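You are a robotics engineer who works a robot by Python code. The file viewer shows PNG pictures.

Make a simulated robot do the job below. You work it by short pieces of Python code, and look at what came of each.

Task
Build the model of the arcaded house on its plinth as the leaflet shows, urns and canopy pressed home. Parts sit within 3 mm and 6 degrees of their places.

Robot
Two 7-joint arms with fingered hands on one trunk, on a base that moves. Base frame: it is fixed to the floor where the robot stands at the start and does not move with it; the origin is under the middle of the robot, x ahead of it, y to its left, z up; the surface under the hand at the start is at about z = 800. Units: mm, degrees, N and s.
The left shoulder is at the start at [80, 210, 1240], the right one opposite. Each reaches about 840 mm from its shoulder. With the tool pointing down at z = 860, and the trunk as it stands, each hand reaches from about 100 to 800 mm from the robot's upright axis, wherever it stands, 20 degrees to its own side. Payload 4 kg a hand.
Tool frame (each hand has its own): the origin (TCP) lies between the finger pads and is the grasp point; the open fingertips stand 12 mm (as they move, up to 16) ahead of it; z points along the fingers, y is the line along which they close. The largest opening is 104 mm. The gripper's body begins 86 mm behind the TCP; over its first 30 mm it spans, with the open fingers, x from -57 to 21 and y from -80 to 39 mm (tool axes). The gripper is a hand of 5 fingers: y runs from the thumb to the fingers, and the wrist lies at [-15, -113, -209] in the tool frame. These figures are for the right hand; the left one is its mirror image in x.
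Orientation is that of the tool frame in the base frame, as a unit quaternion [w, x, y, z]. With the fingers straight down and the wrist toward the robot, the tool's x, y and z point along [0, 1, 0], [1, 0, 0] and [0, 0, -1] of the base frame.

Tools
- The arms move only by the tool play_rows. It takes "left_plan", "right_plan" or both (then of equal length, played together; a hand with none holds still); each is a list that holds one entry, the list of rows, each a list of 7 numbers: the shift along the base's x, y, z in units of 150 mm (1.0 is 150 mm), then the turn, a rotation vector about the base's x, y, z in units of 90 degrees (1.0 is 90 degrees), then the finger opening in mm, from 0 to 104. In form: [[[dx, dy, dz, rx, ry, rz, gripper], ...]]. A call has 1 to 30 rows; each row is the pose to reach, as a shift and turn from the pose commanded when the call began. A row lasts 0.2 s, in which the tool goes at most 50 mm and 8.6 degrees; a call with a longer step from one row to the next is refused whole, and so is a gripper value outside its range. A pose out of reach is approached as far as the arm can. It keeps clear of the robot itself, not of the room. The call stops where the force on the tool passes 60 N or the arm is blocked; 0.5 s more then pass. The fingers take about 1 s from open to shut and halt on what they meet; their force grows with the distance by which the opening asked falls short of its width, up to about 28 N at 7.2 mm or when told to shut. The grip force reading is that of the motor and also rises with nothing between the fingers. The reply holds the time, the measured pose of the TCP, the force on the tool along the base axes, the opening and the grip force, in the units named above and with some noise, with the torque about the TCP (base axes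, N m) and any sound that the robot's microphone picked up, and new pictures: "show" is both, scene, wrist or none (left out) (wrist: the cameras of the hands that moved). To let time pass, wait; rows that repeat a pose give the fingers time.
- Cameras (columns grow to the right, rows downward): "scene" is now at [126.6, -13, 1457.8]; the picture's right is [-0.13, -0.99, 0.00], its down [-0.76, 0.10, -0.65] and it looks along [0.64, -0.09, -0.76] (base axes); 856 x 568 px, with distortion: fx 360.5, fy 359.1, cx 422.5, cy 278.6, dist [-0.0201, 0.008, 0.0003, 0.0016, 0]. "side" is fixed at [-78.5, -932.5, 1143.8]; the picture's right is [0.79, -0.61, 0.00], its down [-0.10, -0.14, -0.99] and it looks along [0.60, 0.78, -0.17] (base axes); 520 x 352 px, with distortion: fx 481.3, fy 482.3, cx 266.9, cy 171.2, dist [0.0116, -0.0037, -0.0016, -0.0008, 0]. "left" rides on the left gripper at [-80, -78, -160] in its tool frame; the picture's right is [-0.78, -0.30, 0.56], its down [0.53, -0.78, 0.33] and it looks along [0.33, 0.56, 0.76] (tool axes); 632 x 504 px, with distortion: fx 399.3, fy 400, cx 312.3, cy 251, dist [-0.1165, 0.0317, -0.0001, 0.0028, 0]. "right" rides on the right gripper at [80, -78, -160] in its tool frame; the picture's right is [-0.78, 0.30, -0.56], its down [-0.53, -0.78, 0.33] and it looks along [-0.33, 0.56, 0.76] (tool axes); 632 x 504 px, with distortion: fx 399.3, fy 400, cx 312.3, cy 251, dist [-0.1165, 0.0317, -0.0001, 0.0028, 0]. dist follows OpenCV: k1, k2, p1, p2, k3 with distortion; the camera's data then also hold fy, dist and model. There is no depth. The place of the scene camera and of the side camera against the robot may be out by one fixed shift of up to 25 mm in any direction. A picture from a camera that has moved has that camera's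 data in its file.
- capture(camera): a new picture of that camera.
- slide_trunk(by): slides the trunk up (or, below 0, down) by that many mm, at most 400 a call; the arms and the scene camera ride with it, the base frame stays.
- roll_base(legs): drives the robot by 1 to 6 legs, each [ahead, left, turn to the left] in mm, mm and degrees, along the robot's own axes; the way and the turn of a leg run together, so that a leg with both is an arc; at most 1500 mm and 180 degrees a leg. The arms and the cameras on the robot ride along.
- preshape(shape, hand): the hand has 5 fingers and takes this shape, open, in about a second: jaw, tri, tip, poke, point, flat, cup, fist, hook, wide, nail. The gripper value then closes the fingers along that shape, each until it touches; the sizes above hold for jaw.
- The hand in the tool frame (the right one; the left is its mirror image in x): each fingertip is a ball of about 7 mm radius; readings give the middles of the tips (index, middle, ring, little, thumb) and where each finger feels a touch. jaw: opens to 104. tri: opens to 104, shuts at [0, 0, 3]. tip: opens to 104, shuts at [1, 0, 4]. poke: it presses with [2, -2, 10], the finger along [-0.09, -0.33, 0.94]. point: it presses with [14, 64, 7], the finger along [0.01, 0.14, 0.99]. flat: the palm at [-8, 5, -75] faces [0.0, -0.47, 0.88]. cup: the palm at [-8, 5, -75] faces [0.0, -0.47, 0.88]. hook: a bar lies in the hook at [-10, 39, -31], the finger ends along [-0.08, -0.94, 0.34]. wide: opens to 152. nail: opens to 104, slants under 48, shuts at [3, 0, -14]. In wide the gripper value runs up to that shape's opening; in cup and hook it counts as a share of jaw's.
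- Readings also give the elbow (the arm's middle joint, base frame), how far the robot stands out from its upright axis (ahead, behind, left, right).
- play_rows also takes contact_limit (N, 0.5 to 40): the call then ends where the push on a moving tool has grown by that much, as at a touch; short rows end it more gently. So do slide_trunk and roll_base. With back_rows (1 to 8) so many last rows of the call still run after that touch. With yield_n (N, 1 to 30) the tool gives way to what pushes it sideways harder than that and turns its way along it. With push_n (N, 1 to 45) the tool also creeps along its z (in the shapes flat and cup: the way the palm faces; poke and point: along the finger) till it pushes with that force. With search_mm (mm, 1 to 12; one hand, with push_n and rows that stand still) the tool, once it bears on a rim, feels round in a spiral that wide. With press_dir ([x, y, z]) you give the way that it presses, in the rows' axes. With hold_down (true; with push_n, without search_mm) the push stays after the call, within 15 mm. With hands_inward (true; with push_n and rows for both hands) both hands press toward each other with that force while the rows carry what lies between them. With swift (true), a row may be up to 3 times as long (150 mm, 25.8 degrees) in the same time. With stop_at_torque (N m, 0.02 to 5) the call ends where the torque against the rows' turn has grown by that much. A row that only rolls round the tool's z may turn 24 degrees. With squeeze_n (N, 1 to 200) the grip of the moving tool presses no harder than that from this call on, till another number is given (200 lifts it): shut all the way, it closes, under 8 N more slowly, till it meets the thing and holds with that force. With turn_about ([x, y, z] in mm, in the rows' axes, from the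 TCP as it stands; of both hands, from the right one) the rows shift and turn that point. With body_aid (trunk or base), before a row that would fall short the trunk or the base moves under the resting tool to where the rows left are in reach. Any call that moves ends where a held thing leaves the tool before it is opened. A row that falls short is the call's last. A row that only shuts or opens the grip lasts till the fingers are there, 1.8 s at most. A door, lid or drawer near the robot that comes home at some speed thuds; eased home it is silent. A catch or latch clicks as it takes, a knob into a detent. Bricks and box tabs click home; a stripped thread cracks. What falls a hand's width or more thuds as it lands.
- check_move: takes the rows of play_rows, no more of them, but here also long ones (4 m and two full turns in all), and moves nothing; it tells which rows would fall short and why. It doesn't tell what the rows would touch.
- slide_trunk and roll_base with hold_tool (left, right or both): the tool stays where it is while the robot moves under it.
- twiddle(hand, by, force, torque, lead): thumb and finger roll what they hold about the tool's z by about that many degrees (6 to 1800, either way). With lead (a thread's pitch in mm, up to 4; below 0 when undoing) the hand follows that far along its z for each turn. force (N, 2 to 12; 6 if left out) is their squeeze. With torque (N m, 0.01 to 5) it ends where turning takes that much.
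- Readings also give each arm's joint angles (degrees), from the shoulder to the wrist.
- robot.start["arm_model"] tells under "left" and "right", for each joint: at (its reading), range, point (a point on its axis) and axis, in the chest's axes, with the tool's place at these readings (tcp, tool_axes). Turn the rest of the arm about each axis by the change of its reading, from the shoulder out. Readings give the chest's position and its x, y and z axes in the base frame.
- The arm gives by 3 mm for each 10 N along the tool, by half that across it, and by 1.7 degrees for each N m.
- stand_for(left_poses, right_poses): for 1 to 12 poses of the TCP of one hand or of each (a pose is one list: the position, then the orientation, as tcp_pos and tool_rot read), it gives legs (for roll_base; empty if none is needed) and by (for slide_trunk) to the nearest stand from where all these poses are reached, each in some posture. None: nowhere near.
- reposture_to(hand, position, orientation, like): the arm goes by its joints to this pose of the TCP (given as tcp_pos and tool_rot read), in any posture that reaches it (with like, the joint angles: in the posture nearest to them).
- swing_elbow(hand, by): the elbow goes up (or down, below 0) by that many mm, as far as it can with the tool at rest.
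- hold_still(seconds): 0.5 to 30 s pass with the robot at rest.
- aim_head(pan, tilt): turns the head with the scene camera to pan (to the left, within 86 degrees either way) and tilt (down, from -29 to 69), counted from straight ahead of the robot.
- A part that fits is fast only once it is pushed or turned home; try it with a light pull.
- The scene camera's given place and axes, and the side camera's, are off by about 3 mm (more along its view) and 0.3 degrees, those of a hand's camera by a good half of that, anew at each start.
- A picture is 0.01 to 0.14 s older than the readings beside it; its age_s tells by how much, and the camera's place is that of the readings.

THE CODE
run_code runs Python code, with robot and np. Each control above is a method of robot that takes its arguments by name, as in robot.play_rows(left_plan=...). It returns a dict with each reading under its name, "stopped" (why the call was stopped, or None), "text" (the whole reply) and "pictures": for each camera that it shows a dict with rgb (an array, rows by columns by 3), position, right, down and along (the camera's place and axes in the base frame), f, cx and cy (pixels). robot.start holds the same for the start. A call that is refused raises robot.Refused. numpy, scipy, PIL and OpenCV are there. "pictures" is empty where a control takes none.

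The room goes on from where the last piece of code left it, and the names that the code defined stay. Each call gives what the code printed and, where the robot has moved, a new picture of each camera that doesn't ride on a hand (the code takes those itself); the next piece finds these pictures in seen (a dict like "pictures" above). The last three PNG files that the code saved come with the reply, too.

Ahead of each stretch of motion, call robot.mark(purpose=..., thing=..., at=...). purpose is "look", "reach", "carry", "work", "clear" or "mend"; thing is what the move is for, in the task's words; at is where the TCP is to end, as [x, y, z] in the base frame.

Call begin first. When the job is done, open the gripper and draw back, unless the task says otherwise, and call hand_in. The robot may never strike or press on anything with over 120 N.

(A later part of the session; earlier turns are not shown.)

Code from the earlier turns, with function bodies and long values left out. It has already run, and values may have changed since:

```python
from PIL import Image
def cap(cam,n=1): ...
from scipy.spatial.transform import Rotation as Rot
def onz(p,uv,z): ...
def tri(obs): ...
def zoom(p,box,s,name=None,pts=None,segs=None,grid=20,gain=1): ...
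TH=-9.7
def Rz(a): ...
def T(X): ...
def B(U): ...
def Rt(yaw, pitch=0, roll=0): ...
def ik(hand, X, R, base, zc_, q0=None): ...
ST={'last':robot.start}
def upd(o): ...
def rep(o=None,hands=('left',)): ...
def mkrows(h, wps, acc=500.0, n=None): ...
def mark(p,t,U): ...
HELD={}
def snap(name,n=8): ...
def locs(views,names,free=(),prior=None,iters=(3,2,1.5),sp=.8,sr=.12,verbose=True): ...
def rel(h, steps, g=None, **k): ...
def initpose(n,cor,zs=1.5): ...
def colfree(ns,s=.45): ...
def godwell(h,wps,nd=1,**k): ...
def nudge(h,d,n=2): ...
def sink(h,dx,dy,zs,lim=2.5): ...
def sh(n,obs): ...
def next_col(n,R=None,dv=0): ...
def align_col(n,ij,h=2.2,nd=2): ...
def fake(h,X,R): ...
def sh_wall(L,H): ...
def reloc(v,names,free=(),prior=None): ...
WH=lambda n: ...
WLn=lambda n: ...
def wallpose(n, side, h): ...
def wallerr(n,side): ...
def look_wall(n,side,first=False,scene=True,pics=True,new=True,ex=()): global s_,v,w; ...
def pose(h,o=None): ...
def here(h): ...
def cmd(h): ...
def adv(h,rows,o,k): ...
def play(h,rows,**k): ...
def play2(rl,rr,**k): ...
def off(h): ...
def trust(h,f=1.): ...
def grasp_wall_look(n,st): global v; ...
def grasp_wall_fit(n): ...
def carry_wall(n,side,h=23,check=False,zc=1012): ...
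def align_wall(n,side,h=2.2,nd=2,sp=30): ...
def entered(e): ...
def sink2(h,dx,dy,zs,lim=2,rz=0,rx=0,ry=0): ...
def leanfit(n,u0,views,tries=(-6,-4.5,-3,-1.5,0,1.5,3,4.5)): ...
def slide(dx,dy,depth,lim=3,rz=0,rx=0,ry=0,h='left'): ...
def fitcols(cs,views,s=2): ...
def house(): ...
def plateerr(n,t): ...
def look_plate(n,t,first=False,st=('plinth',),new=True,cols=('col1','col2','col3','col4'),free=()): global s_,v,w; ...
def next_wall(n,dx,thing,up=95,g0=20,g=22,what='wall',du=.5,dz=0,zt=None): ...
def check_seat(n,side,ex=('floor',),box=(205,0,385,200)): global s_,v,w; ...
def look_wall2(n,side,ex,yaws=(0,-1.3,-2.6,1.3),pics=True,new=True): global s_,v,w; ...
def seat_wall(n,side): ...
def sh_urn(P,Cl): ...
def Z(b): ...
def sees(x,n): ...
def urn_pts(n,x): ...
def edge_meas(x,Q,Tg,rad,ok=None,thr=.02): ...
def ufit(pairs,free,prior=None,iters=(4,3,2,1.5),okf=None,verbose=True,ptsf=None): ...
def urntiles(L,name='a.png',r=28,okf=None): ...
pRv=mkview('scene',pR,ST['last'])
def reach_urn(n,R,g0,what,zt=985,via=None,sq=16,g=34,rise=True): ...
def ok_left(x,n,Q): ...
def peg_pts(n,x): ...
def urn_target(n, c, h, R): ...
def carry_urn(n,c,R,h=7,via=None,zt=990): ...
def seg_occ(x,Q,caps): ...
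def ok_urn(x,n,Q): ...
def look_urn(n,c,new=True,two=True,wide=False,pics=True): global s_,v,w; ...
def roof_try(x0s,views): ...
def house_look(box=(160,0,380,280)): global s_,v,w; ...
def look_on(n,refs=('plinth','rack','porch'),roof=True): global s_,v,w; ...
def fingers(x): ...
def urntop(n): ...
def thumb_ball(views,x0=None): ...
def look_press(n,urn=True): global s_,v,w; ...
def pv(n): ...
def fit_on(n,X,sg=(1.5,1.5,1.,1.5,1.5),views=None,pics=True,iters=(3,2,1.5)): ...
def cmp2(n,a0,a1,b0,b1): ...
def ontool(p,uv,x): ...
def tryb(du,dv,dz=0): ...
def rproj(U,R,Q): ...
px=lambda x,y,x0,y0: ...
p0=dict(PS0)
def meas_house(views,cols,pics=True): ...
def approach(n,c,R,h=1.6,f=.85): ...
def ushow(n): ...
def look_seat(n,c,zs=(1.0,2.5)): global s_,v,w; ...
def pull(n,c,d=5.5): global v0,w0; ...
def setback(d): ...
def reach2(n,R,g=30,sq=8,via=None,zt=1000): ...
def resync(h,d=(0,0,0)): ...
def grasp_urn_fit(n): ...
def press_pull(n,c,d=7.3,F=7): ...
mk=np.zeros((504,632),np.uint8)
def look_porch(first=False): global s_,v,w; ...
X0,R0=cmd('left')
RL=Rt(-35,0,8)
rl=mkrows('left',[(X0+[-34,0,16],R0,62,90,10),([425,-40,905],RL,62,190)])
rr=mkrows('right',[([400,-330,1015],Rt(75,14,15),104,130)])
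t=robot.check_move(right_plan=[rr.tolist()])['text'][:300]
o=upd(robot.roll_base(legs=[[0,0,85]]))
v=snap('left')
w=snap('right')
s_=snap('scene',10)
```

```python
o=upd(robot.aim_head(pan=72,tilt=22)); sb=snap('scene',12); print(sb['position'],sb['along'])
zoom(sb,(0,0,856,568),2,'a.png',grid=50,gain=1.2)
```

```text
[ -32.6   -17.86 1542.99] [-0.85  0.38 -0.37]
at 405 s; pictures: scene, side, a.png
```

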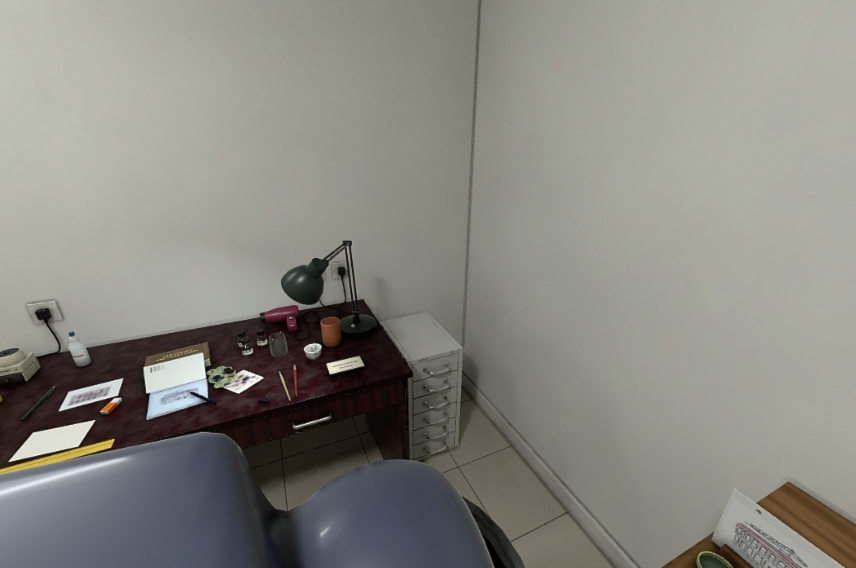

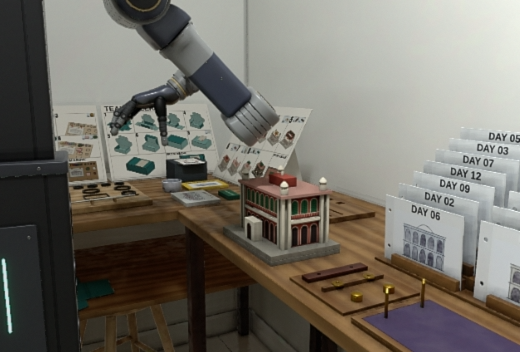

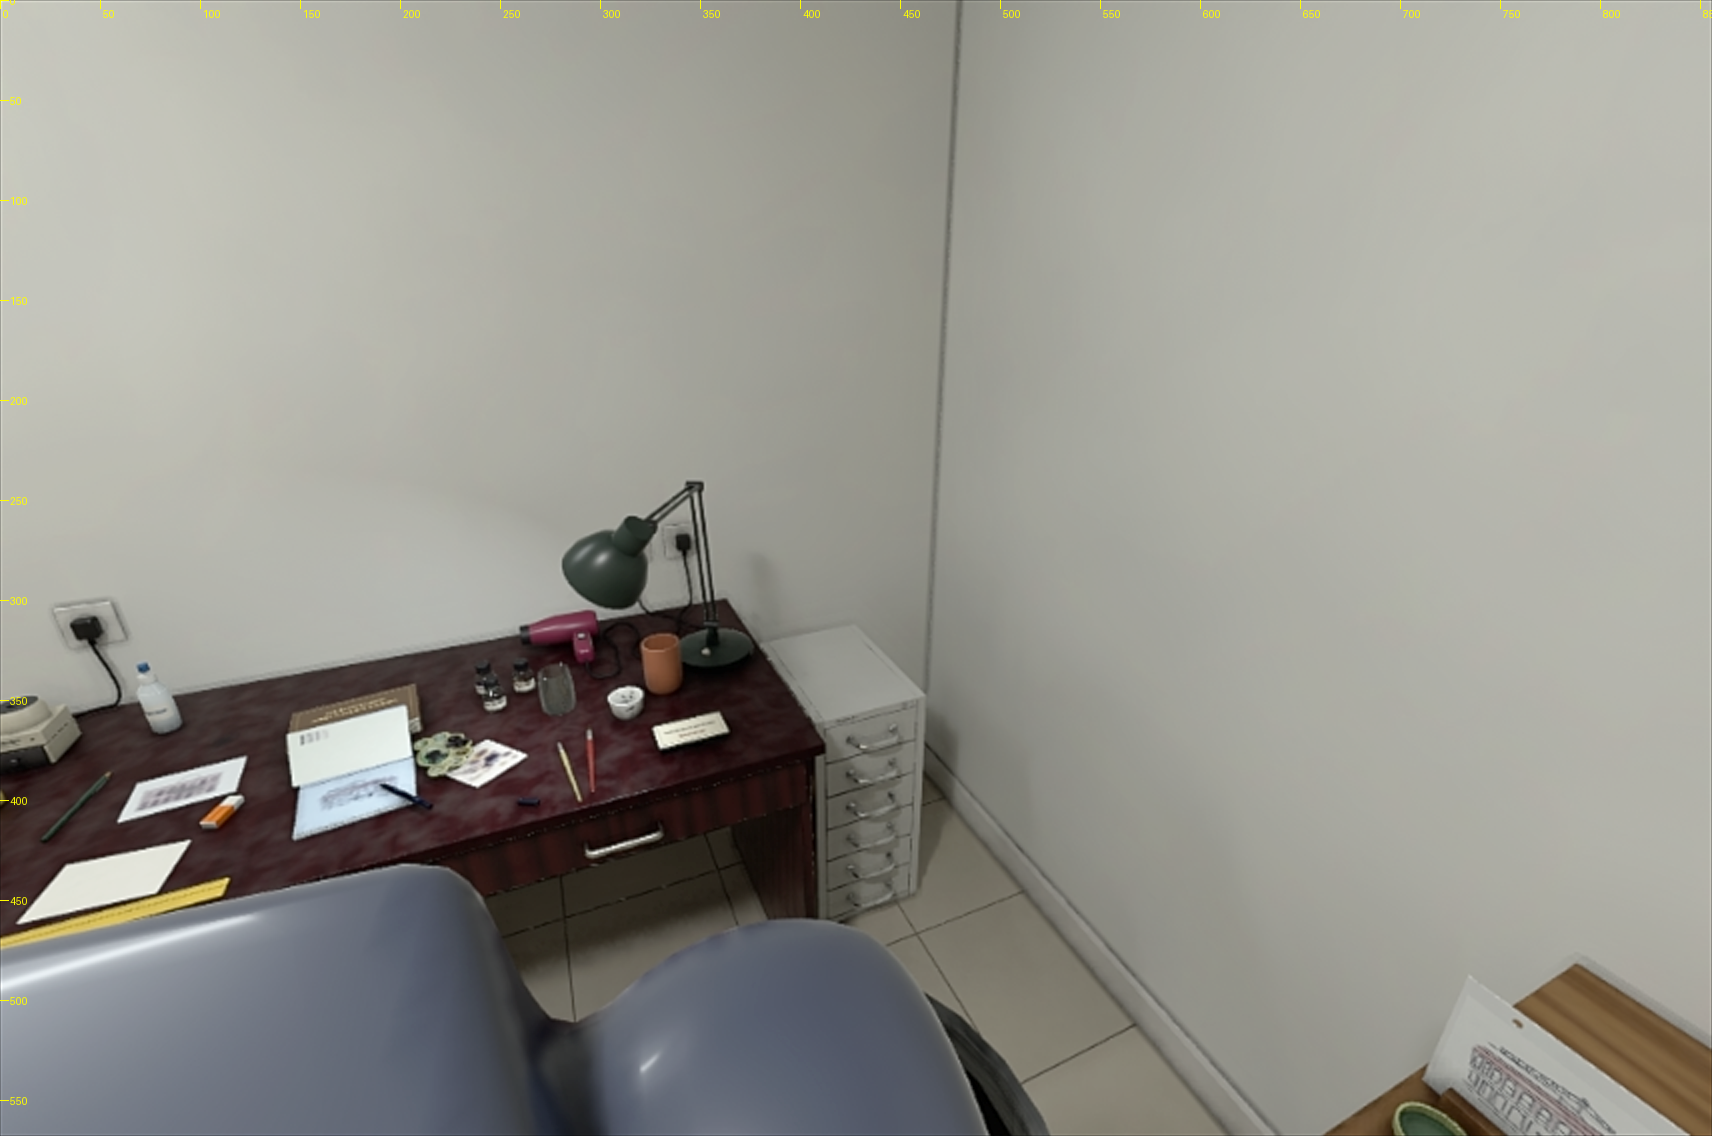

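```python
o=upd(robot.aim_head(pan=86,tilt=12)); sb2=snap('scene',12); print(sb2['position'],sb2['along'])
zoom(sb2,(0,250,500,568),3.4,'a.png',grid=50,gain=1.3)
zoom(pRv,(480,150,800,330),5,'b.png',gain=1.2)
```

```text
[ -45.08  -43.87 1563.51] [-0.96  0.17 -0.21]
at 406 s; pictures: scene, side, a.png, b.png
```

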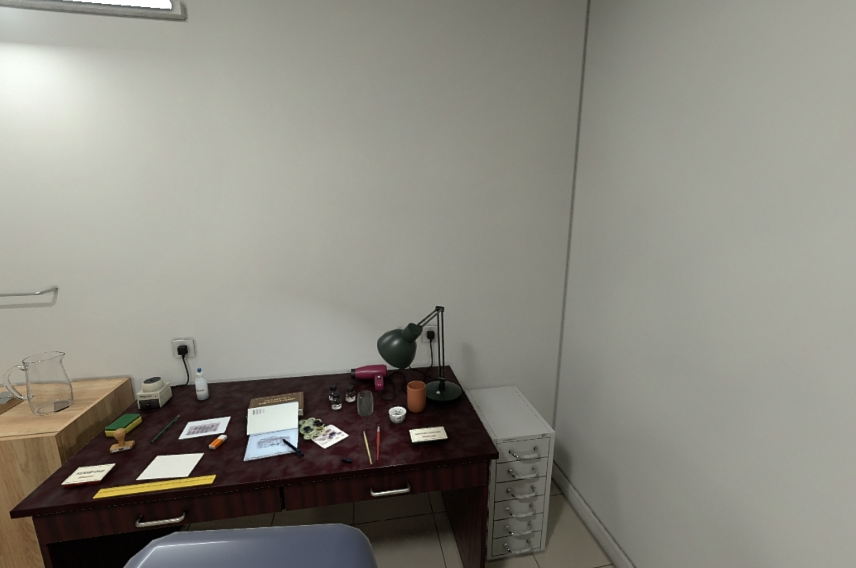

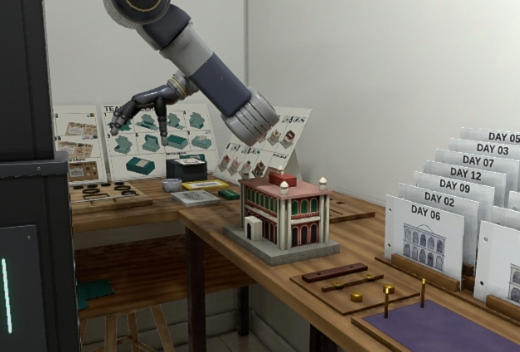

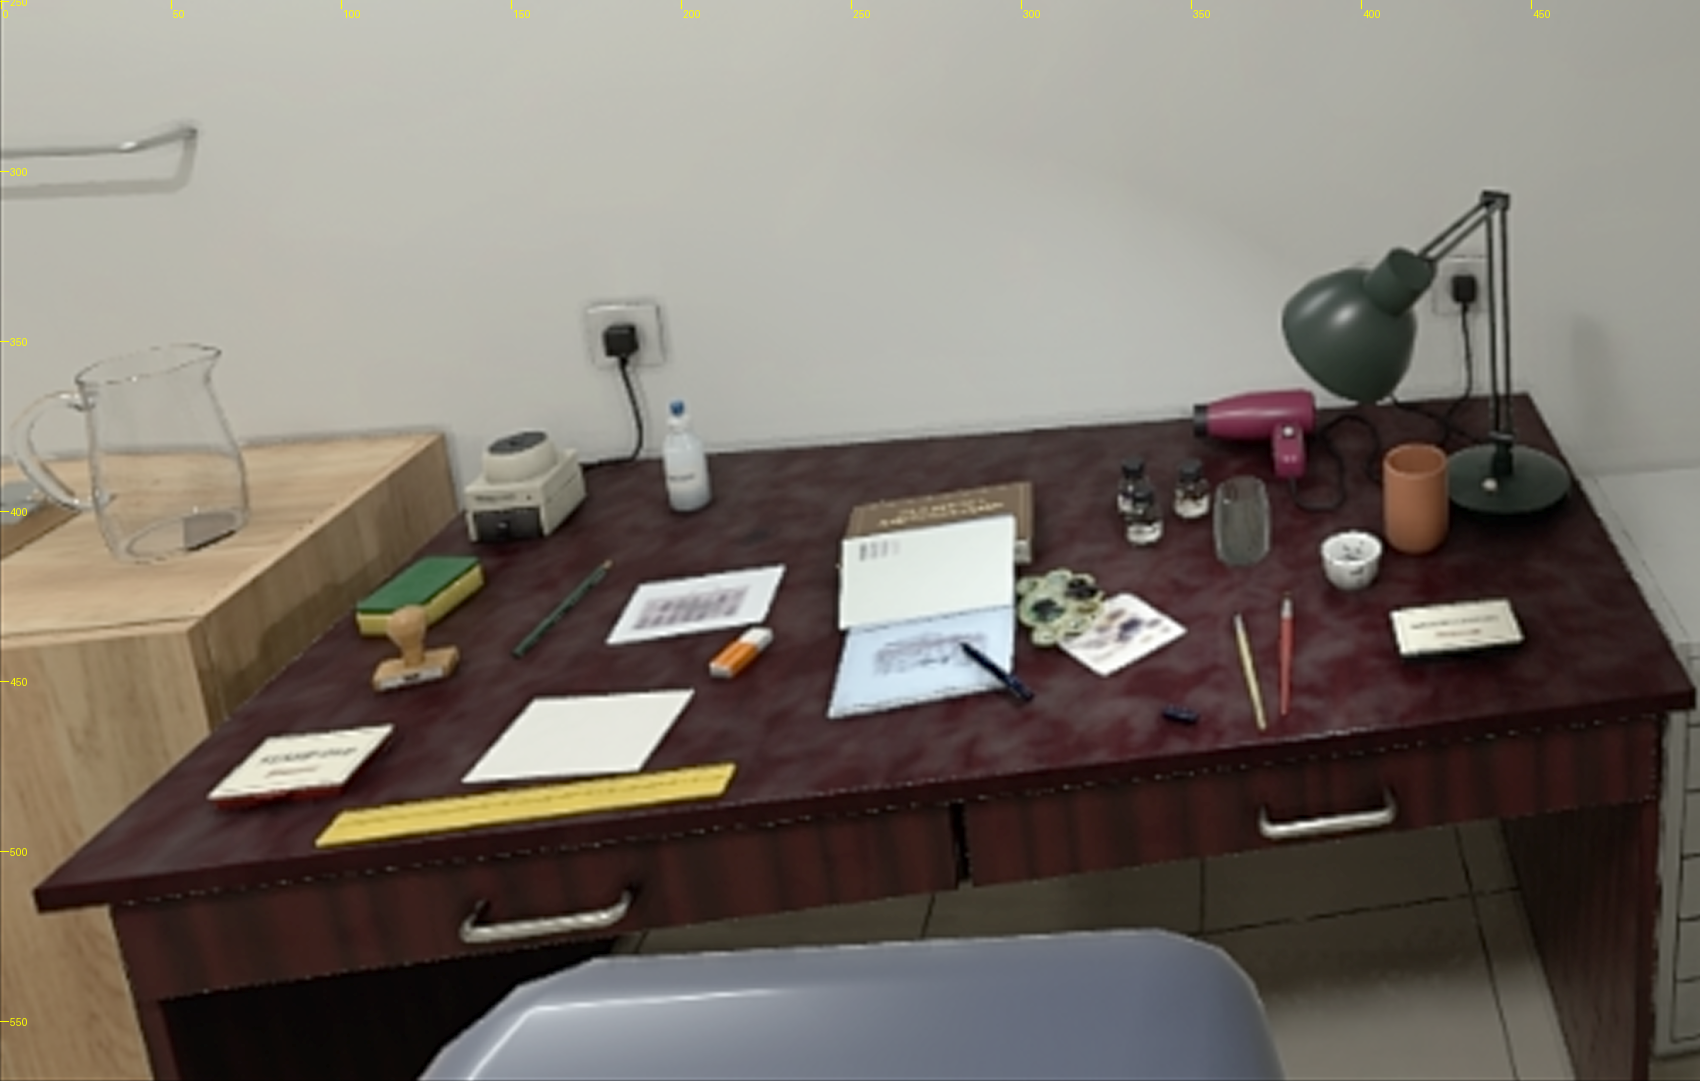

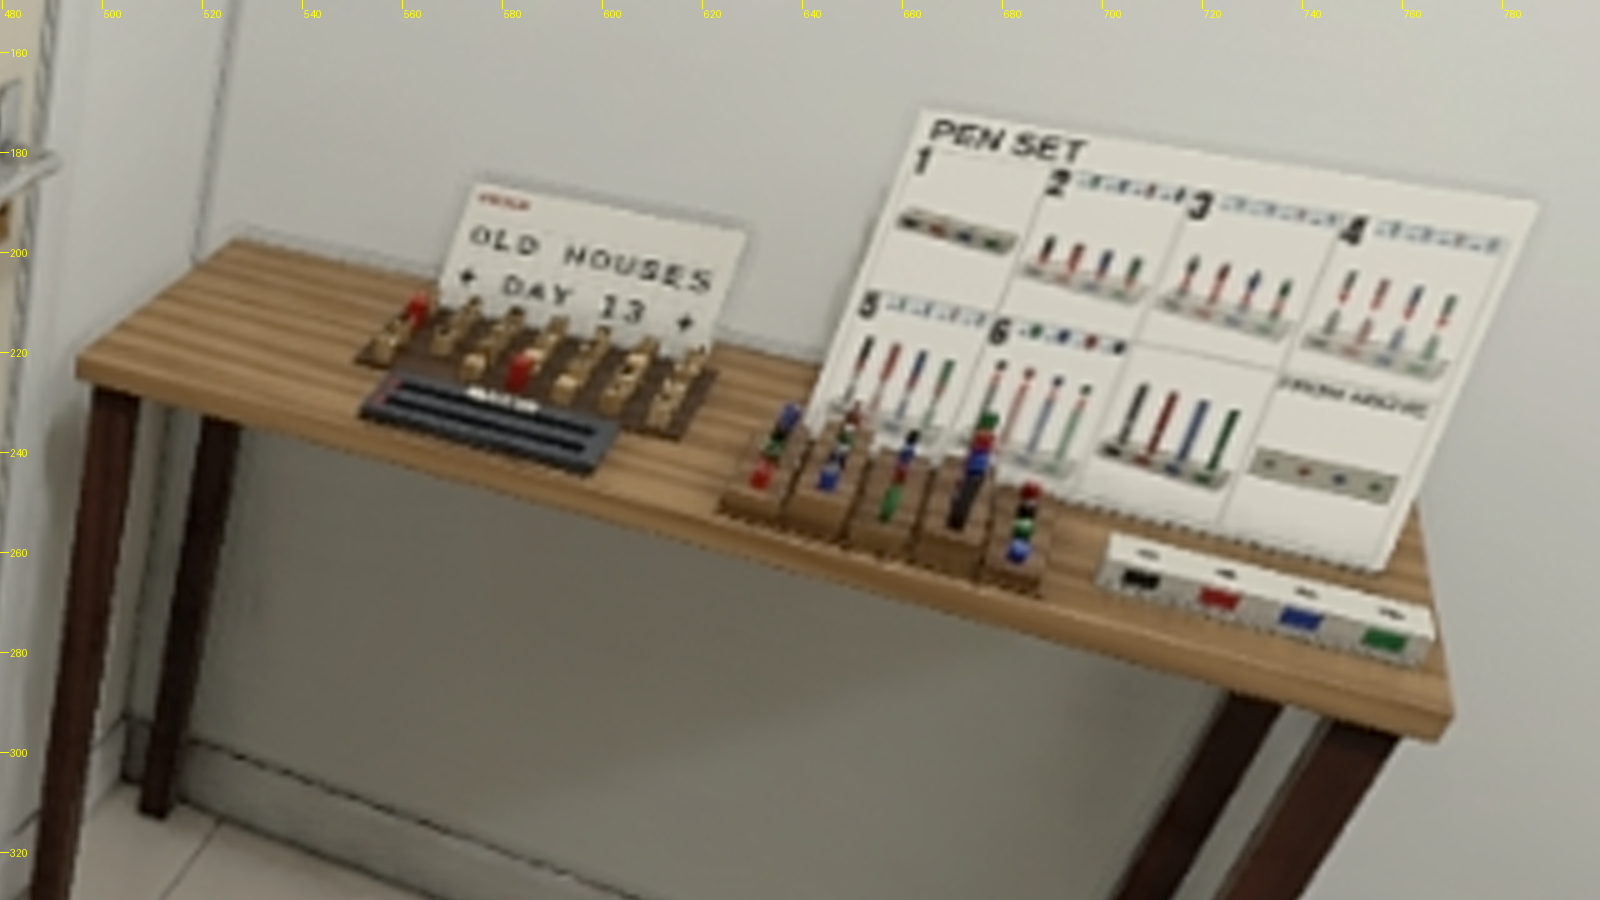

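```python
# rack geometry from the picture taken at the start and the right-panned one
print('leg foot / skirting / side table foot (pRv):',onz(pRv,[(488,340),(512,313)],0))
print('PS0 door bottom, side table foot', onz(p0,[(700,432),(640,412),(812,366)],0))
print('rack right end',[tri([(pRv,a),(p0,b)]) for a,b in (((353,268),(732,136)),((201,358),(551,134)))])
print('bin',onz(pRv,[(760,365)],600), 'side table corners',onz(pRv,[(496,221),(769,292)],800))
```

```text
leg foot / skirting / side table foot (pRv): [[  919.58 -1680.92     0.  ]
 [  908.56 -2016.55     0.  ]]
PS0 door bottom, side table foot [[  609.89 -1059.22     0.  ]
 [  681.64  -851.42     0.  ]
 [  913.98 -1685.01     0.  ]]
rack right end [(array([ 820.01, -574.21, 1102.29]), [array([ 0.9, -0.3]), array([-1.2, -0.2])]), (array([ 848.46, -233.94, 1082.2 ]), [array([-1.1,  0.1]), array([0.7, 0.4])])]
bin [[ -151.98 -1488.75   600.  ]] side table corners [[  946.19 -1641.61   800.  ]
 [ -104.18 -1646.77   800.  ]]
at 406 s; pictures: none, as the robot has not moved
```

```python
o=ST['last']; cz=o['chest position'][2]; qr=np.array(o['right_joint angles'])
S=np.array([(u,v_,803) for u in (925,948,970) for v_ in np.arange(-300,-641,-42)],float)
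res=[]
for u_ in (800,830,860,890):
  for v_ in (-200,-280,-360,-440):
    for z_ in (1150,1200,1260):
      for yw in (-60,-45,-30,-15,0,15):
        for pt in (-15,0,15):
          for rl in (-45,-30,-15,0,15):
            R=Rt(yw,pt,rl); uv,C=rproj((u_,v_,z_),R,S); Rtab=Rz(-TH)@R
            ext=np.array([(x,y,z) for x in (-58,24) for y,z in ((52,-40),(41,-100),(-52,-129),(25,11))]+[(80,-78,-160),(-15,-113,-209)])@Rtab.T+[u_,v_,z_]
            if max(ext[:8,0].max(),ext[8,0]+30,ext[9,0]+55)>955 or ext[:,2].min()<1135: continue
            ok=(uv[:,0]>5)&(uv[:,0]<627)&(uv[:,1]>5)&(uv[:,1]<499); ii=np.clip(uv.astype(int),0,[631,503]); ok&=mk[ii[:,1],ii[:,0]]==0
            for uu,zt in ((880,1090),(905,925)):
                if C[0]<uu:
                    t=(uu-C[0])/(S[:,0]-C[0]); Pq=C+(S-C)*t[:,None]; ok&=(Pq[:,2]>zt)|(Pq[:,1]>-236)
            if ok.mean()>.9: res.append((np.degrees(Rot.from_matrix(R@Rt(75-15,14,15).T).magnitude()),ok.mean(),(u_,v_,z_,yw,pt,rl),np.round(C)))
res.sort(key=lambda r:r[0]); print(len(res)); k=0
bp=B([275,-90,0]); bb=(bp[0],bp[1],TH-15)
for r in res[:200]:
    a=r[2]; q,e,m=ik('right',B(list(a[:3])),Rt(*a[3:]),bb,cz)
    if e<1 and m>8: print(round(r[0]),round(r[1],2),a,r[3],round(m),np.round(q)); k+=1
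    if k>14: break
```

```text
274
79 1.0 (890, -440, 1260, -15, 0, 0) [ 835. -343. 1420.] 18 [  5.  86. -15.  50.  14. -97.   8.]
84 1.0 (860, -440, 1200, -15, -15, -15) [ 851. -315. 1349.] 11 [  -7.   83.   -0.   43.  -15. -104.   -6.]
84 1.0 (860, -440, 1260, -15, -15, -15) [ 851. -315. 1409.] 10 [  -7.   94.    1.   34.  -16. -105.   -7.]
84 1.0 (890, -280, 1260, -15, 0, -15) [ 845. -145. 1394.] 14 [ -25.   86.   -2.   46.  -25. -101.    9.]
84 1.0 (890, -360, 1200, -15, 0, -15) [ 845. -225. 1334.] 17 [-14.  75.  -7.  56. -16. -98.   6.]
84 1.0 (890, -360, 1260, -15, 0, -15) [ 845. -225. 1394.] 14 [ -13.   85.   -9.   50.  -13. -101.    5.]
89 1.0 (860, -280, 1200, -15, -15, -30) [ 851. -123. 1315.] 9 [ -30.   85.    2.   35.  -37. -106.    1.]
89 1.0 (860, -280, 1260, -15, -15, -30) [ 851. -123. 1375.] 10 [ -33.   96.   15.   25.  -50. -105.   -1.]
89 1.0 (860, -360, 1200, -15, -15, -30) [ 851. -203. 1315.] 13 [ -26.   83.   13.   41.  -46. -102.  -10.]
89 1.0 (860, -360, 1260, -15, -15, -30) [ 851. -203. 1375.] 10 [ -24.   92.   11.   33.  -44. -105.  -10.]
91 1.0 (890, -200, 1200, -15, 0, -30) [ 853.  -36. 1299.] 15 [ -32.   86.  -27.   31.  -16. -100.   23.]
91 1.0 (890, -200, 1260, -15, 0, -30) [ 853.  -36. 1359.] 15 [ -34.   96.  -27.   22.  -16. -100.   20.]
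91 1.0 (890, -280, 1200, -15, 0, -30) [ 853. -116. 1299.] 16 [-28.  79. -10.  45. -32. -99.   9.]
94 1.0 (860, -440, 1260, -30, 0, 0) [ 832. -332. 1420.] 10 [  -5.   81.    2.   60.  -14. -105.   12.]
94 1.0 (890, -440, 1200, -30, 0, 0) [ 862. -332. 1360.] 19 [ -4.  75.  -2.  56. -10. -96.  16.]
at 406 s; pictures: none, as the robot has not moved
```

```python
for hd,bv in ((0,-150),(-8,-130),(-15,-90)):
    bp=B([280,bv,0]); q,e,m=ik('right',B([885,-440,1200]),Rt(-30,0,0),(bp[0],bp[1],TH+hd),cz); print(hd,bv,round(e),round(m),np.round(q))
robot.mark(purpose='look',thing='canopy',at=[float(x) for x in B([885,-440,1200])])
o=upd(robot.aim_head(pan=-8,tilt=49))
hd=ST['last']['robot x, y, heading'][2]; print(hd)
o=upd(robot.roll_base(legs=[[0,0,float(TH-hd)]])); rep(o,('left','right')); print(o['robot x, y, heading'],T(o['chest position']),o['stands out'])
resync('left'); resync('right')
```

```text
0 -150 0 8 [  -4.   68.   13.   78.  -28. -107.    7.]
-8 -130 0 14 [ -11.   71.   15.   69.  -29. -101.    8.]
-15 -90 0 17 [ -6.  74.   2.  59. -14. -98.  14.]
74.4
left t 412.2 uvz [426.2 -41.4 904.5] ypr [-35.    0.1   8.3] F [-0.1 -0.7 -0.2] M [-0.05, 0.04, 0.03] gap 62.7 gf 0.0 stop None
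right t 412.2 uvz [ 400.5 -332.5 1017.7] ypr [75.2 14.1 14.9] F [1.  0.1 1.2] M [0.03, -0.01, -0.01] gap 103.5 gf 0.2 stop None
[53.7, -105.7, -9.7] [  71.26  -97.59 1288.8 ] [421.0, 270.0, 287.0, 489.0]
at 412 s; pictures: scene, side
```

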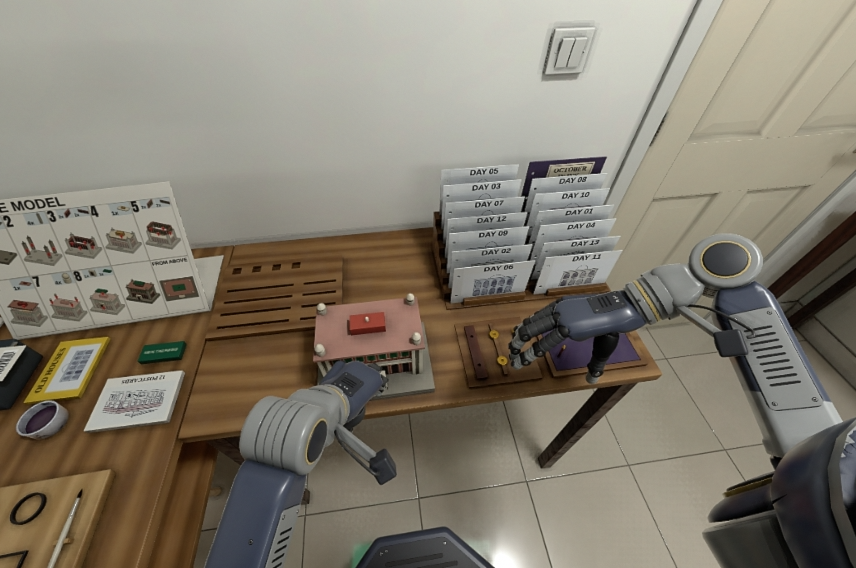

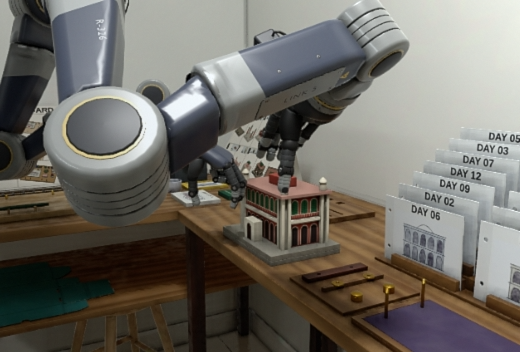

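```python
rl=mkrows('left',[([440,0,1000],Rt(-28,0,4),62,140,40),([490,85,1015],Rt(-20,0,0),62,140)])
rr=mkrows('right',[([560,-400,1130],Rt(25,8,8),70,210,80),([695,-440,1200],Rt(-30,0,0),30,210)])
t=robot.check_move(left_plan=[rl.tolist()])['text'][:300]; print(len(rl),t); ok1=t.startswith('every')
t=robot.check_move(right_plan=[rr.tolist()])['text'][:500]; print(len(rr),t); ok2=t.startswith('every')
if ok1 and ok2:
    o=play2(rl,rr); print(o['left_joint angles'],o['right_joint angles'],T(o['right_elbow']),o['stands out'],o['chest position'])
    w=snap('right'); Image.fromarray(w['rgb']).save('b.png')
```

```text
9 every row is in reach
left fingertips at the last pose, as now bent (base frame): [[526.0, -24.0, 1011.0], [535.0, -9.0, 1011.0], [504.0, 28.0, 1071.0], [509.0, 38.0, 1077.0], [464.0, 22.0, 1012.0]]
16 every row is in reach
right fingertips at the last pose, as now bent (base frame): [[660.0, -583.0, 1196.0], [649.0, -596.0, 1195.0], [639.0, -610.0, 1200.0], [628.0, -620.0, 1219.0], [566.0, -513.0, 1198.0]]
left t 415.9 uvz [ 488.3   87.8 1017.3] ypr [-20.    0.1  -0.1] F [-0.4 -0.1  0.8] M [-0.03, -0.01, 0.01] gap 62.7 gf 0.1 stop None
right t 415.9 uvz [ 697.8 -440.7 1200.2] ypr [-29.6  -0.2  -0.1] F [0.8 0.3 0.3] M [-0.04, -0.03, 0.0] gap 30.6 gf 0.0 stop None
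    left joints allow a turn about the tool's z of: [210.0, -60.0] / right joints allow a turn about the tool's z of: [80.0, -100.0]
[27.7, 14.6, -23.8, 124.0, 19.9, -101.1, -12.8] [45.1, 91.4, -65.0, 71.0, 53.4, -90.5, 48.1] [ 346.23 -528.72 1289.2 ] [678.0, 270.0, 296.0, 506.0] [53.7, -107.0, 1287.1]
at 416 s; pictures: scene, side, b.png
```

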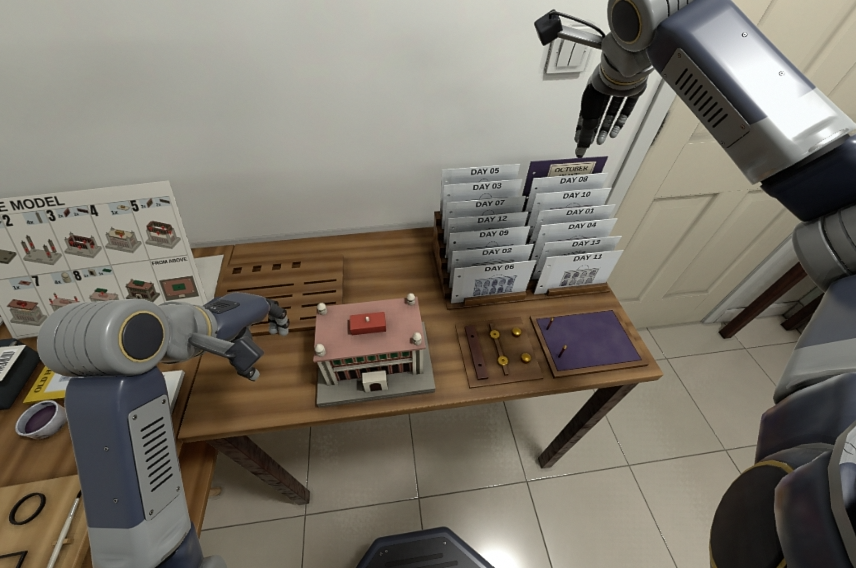

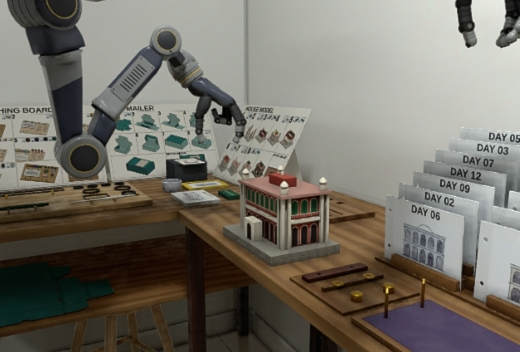

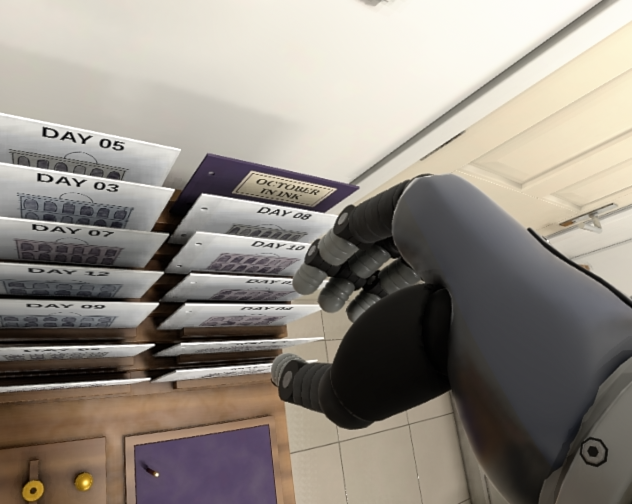

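```python
s_=snap('scene',10); sd=cap('side',6)
locs([s_],['plinth','roof','rack'],iters=(6,4,3,2,1.5),verbose=False)
I=Image.new('RGB',(1700,1000)); I.paste(zoom(s_,(430,140,630,220),5),(0,0)); I.paste(zoom(s_,(530,20,610,100),7),(1020,0)); I.paste(zoom(w,(150,130,380,230),4.3),(0,450)); I.paste(zoom(w,(340,0,420,30),8),(1020,600)); I.save('a.png')
for a,b in (((518.5,163.5),(181,150)),((529,160),(209,154)),((606.5,156.5),(360,187))): print(tri([(s_,a),(w,b)]))
```

```text
(array([ 883.23, -426.57, 1050.72]), [array([0.9, 0.2]), array([-2.1, -1.3])])
(array([ 877.82, -448.2 , 1061.3 ]), [array([1.5, 0.1]), array([-3.2, -1.6])])
(array([ 877.68, -633.19, 1058.23]), [array([ 1. , -0.6]), array([-2. ,  0.1])])
at 416 s; pictures: a.png
```

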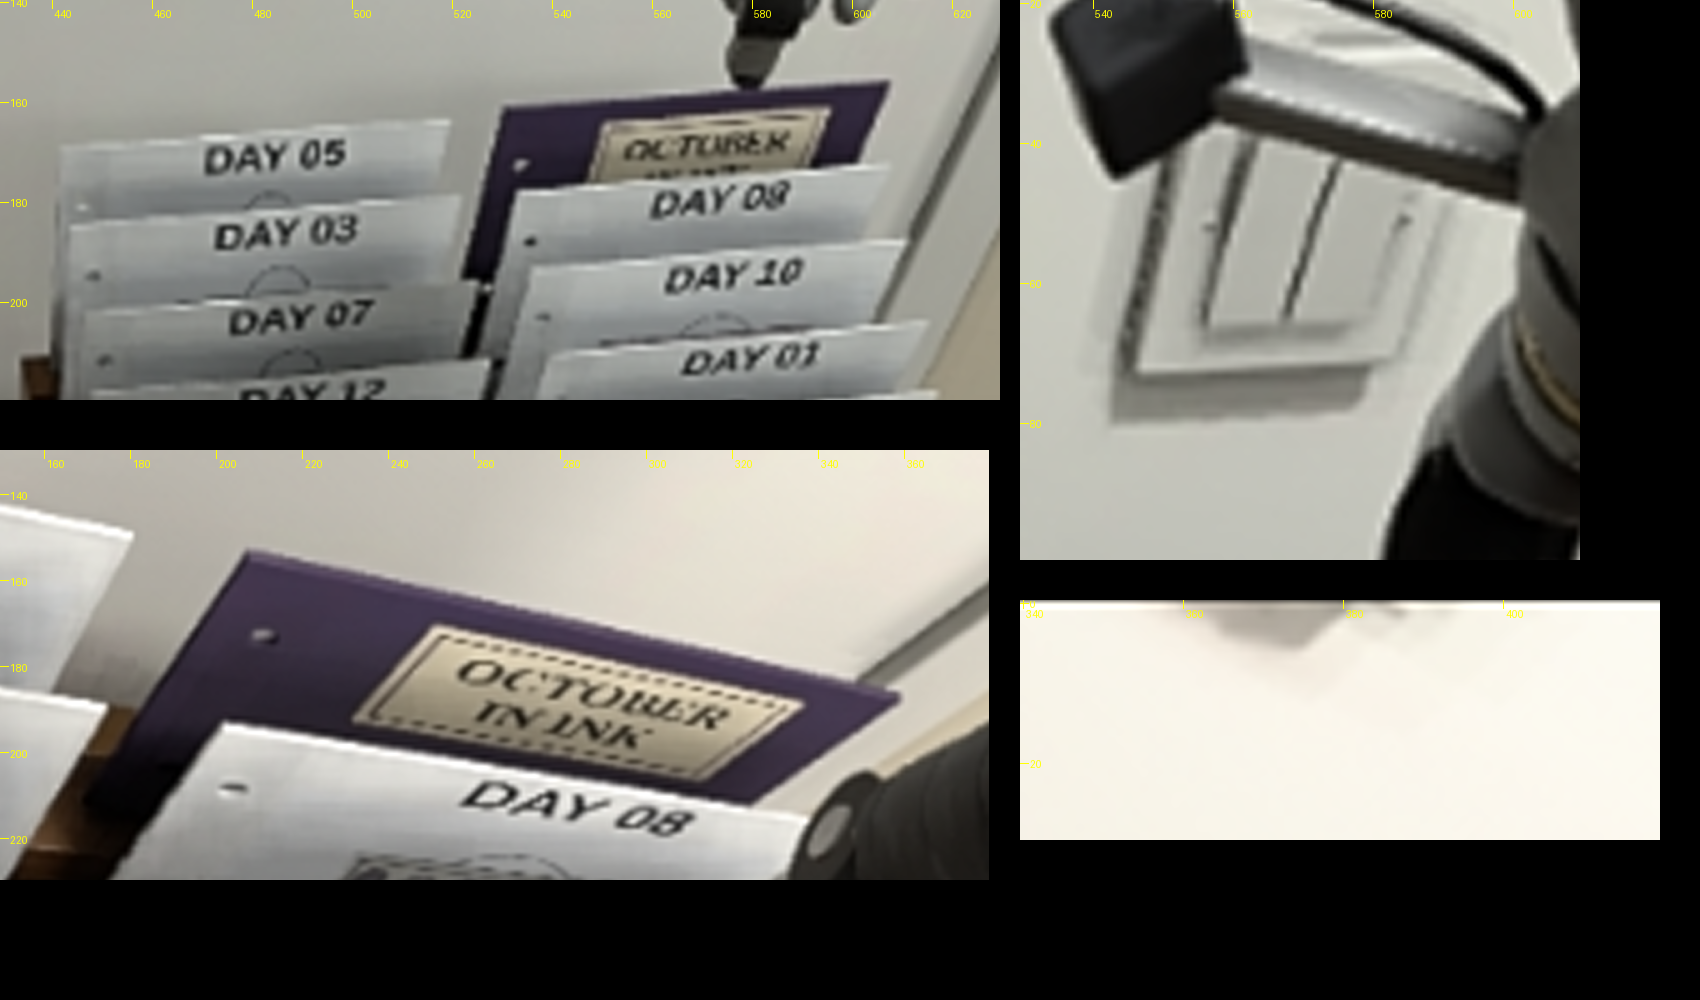

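```python
print(tri([(s_,(577.5,77.5)),(w,(374,6))]),tri([(s_,(542.5,80)),(w,(365,3.5))]))
o=upd(robot.roll_base(legs=[[165,0,0]])); rep(o,('left','right')); print(o['robot x, y, heading'],T(o['chest position']),o['stands out'])
resync('left'); resync('right')
w=snap('right',12); wlook=w; zoom(w,(0,100,450,400),3.6,'a.png',gain=1.5,segs=[((905,-236,799),(905,-640,799)),((983,-236,799),(983,-640,799))])
```

```text
(array([ 995.38, -568.6 , 1188.89]), [array([ 0.5, -0.4]), array([-1.2,  0.3])]) (array([ 754.64, -383.66, 1295.38]), [array([  8.9, -12.3]), array([-68. ,  35.8])])
left t 418.1 uvz [ 654.4   86.1 1015.7] ypr [-20.2   0.2   0. ] F [-0.9 -0.3  0.6] M [-0.02, -0.01, 0.01] gap 62.7 gf 0.1 stop None
right t 418.1 uvz [ 860.9 -439.5 1200.1] ypr [-30.2  -0.3  -0.1] F [0.3 0.5 0.1] M [-0.01, -0.04, 0.01] gap 30.7 gf 0.0 stop None
[213.0, -135.7, -9.3] [ 236.61  -95.7  1288.3 ] [678.0, 270.0, 297.0, 505.0]
at 418 s; pictures: scene, side, a.png
```

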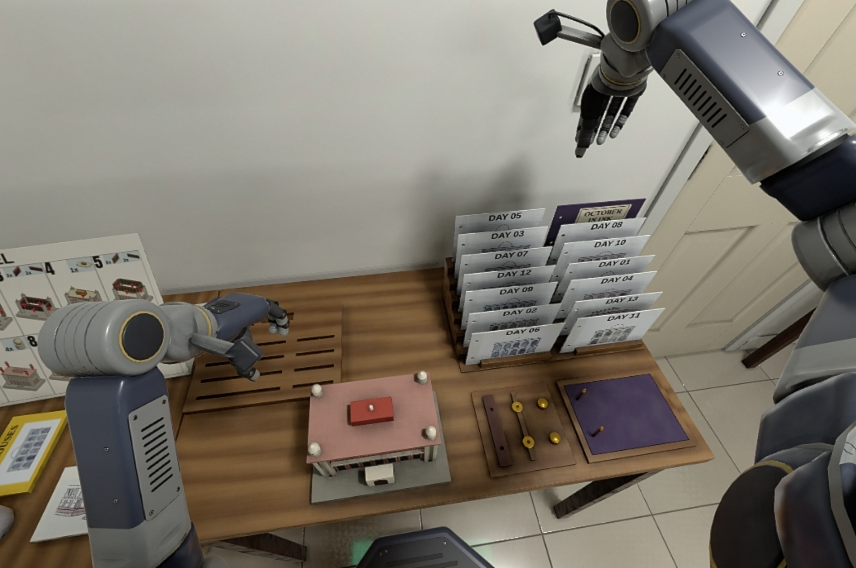

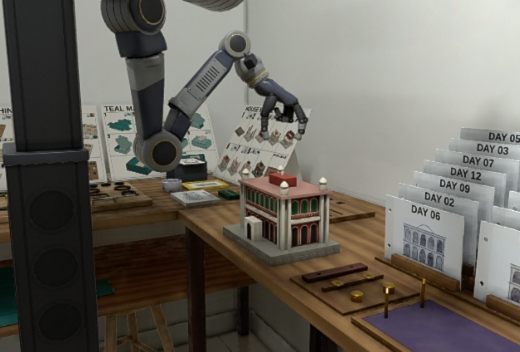

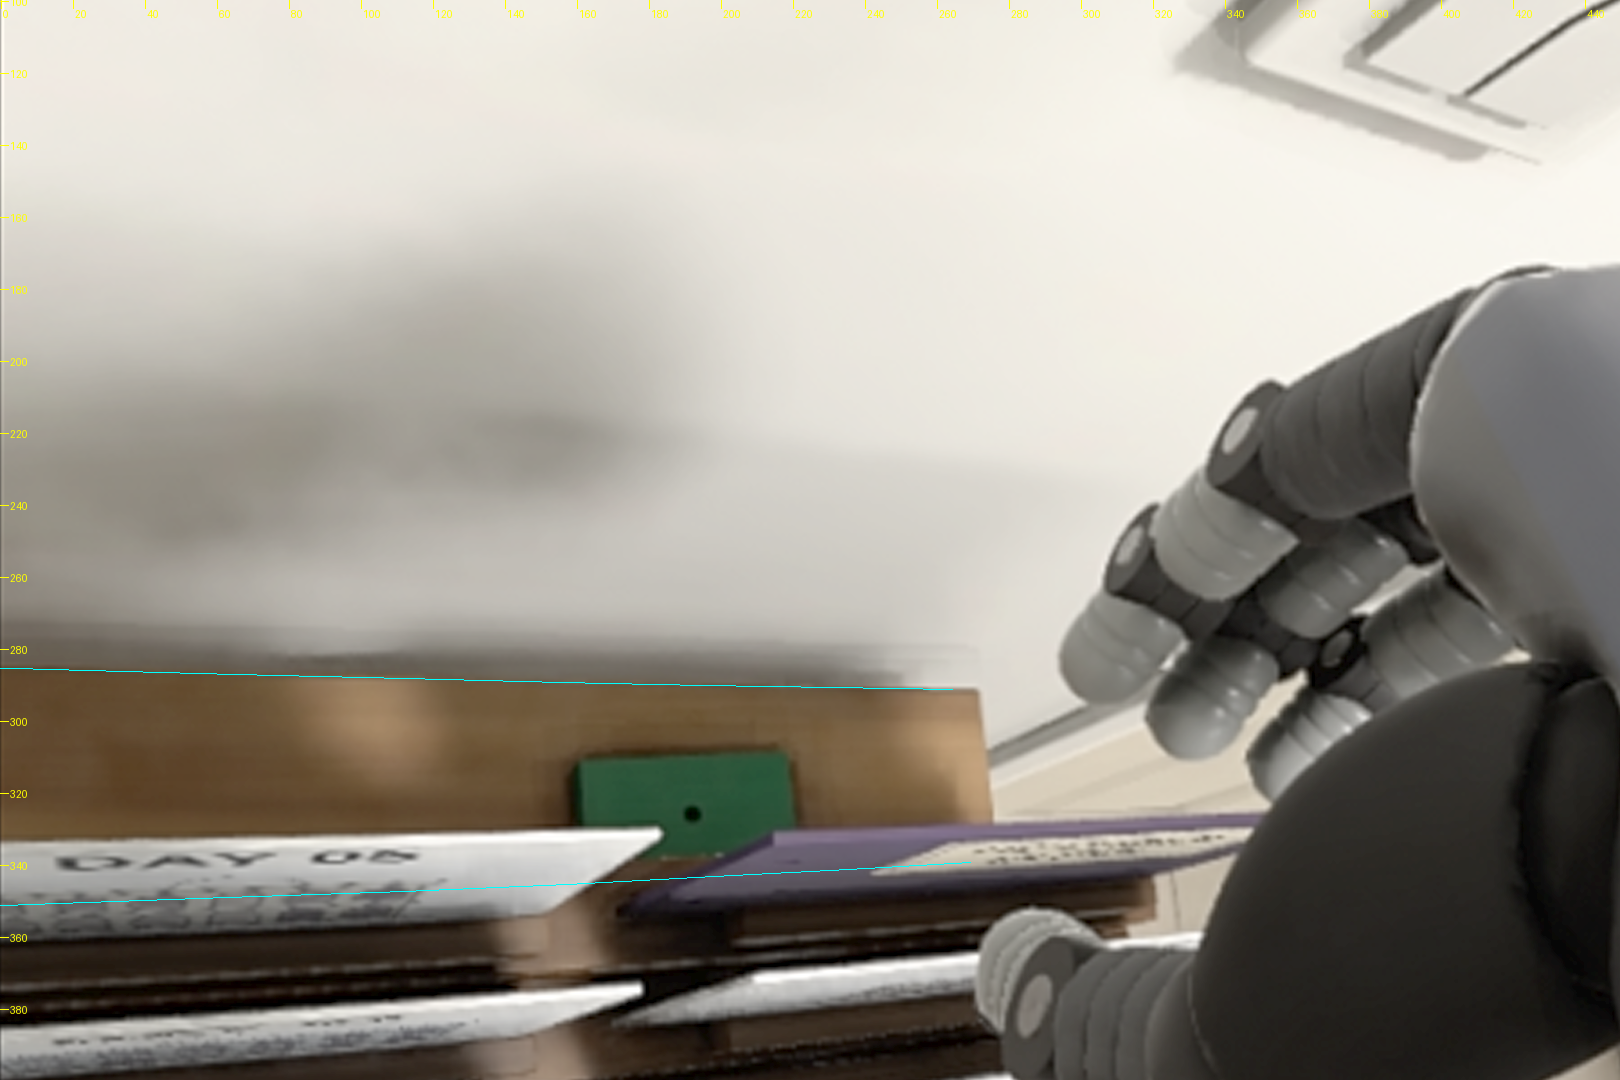

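```python
s_=snap('scene',12); v=snap('left'); sd=cap('side',10)
locs([s_],['plinth','roof','rack'],iters=(6,4,3,2,1.5),verbose=False)
zoom(w,(140,280,330,380),9,'a.png',gain=1.4,grid=10)
zoom(w,(0,0,632,504),2.6,'b.png',gain=1.3)
print(w['position'],w['tcp'])
for z in (799,804,809): print(z,onz(w,[(161,310.5),(218.5,308.5),(192,325.5)],z))
print('table corner',onz(w,[(271.5,291),(275,327)],798.7))
print('rack back top',onz(w,[(185,337.5)],925))
```

```text
[ 834.66 -332.76 1358.67] [ 860.8  -440.41 1200.65]
799 [[ 952.63 -473.59  799.  ]
 [ 955.09 -559.2   799.  ]
 [ 930.6  -517.    799.  ]]
804 [[ 951.57 -472.33  804.  ]
 [ 954.01 -557.17  804.  ]
 [ 929.75 -515.35  804.  ]]
809 [[ 950.52 -471.07  809.  ]
 [ 952.94 -555.15  809.  ]
 [ 928.89 -513.71  809.  ]]
table corner [[ 983.61 -653.8   798.7 ]
 [ 924.14 -652.93  798.7 ]]
rack back top [[ 896.08 -466.93  925.  ]]
at 418 s; pictures: a.png, b.png
```

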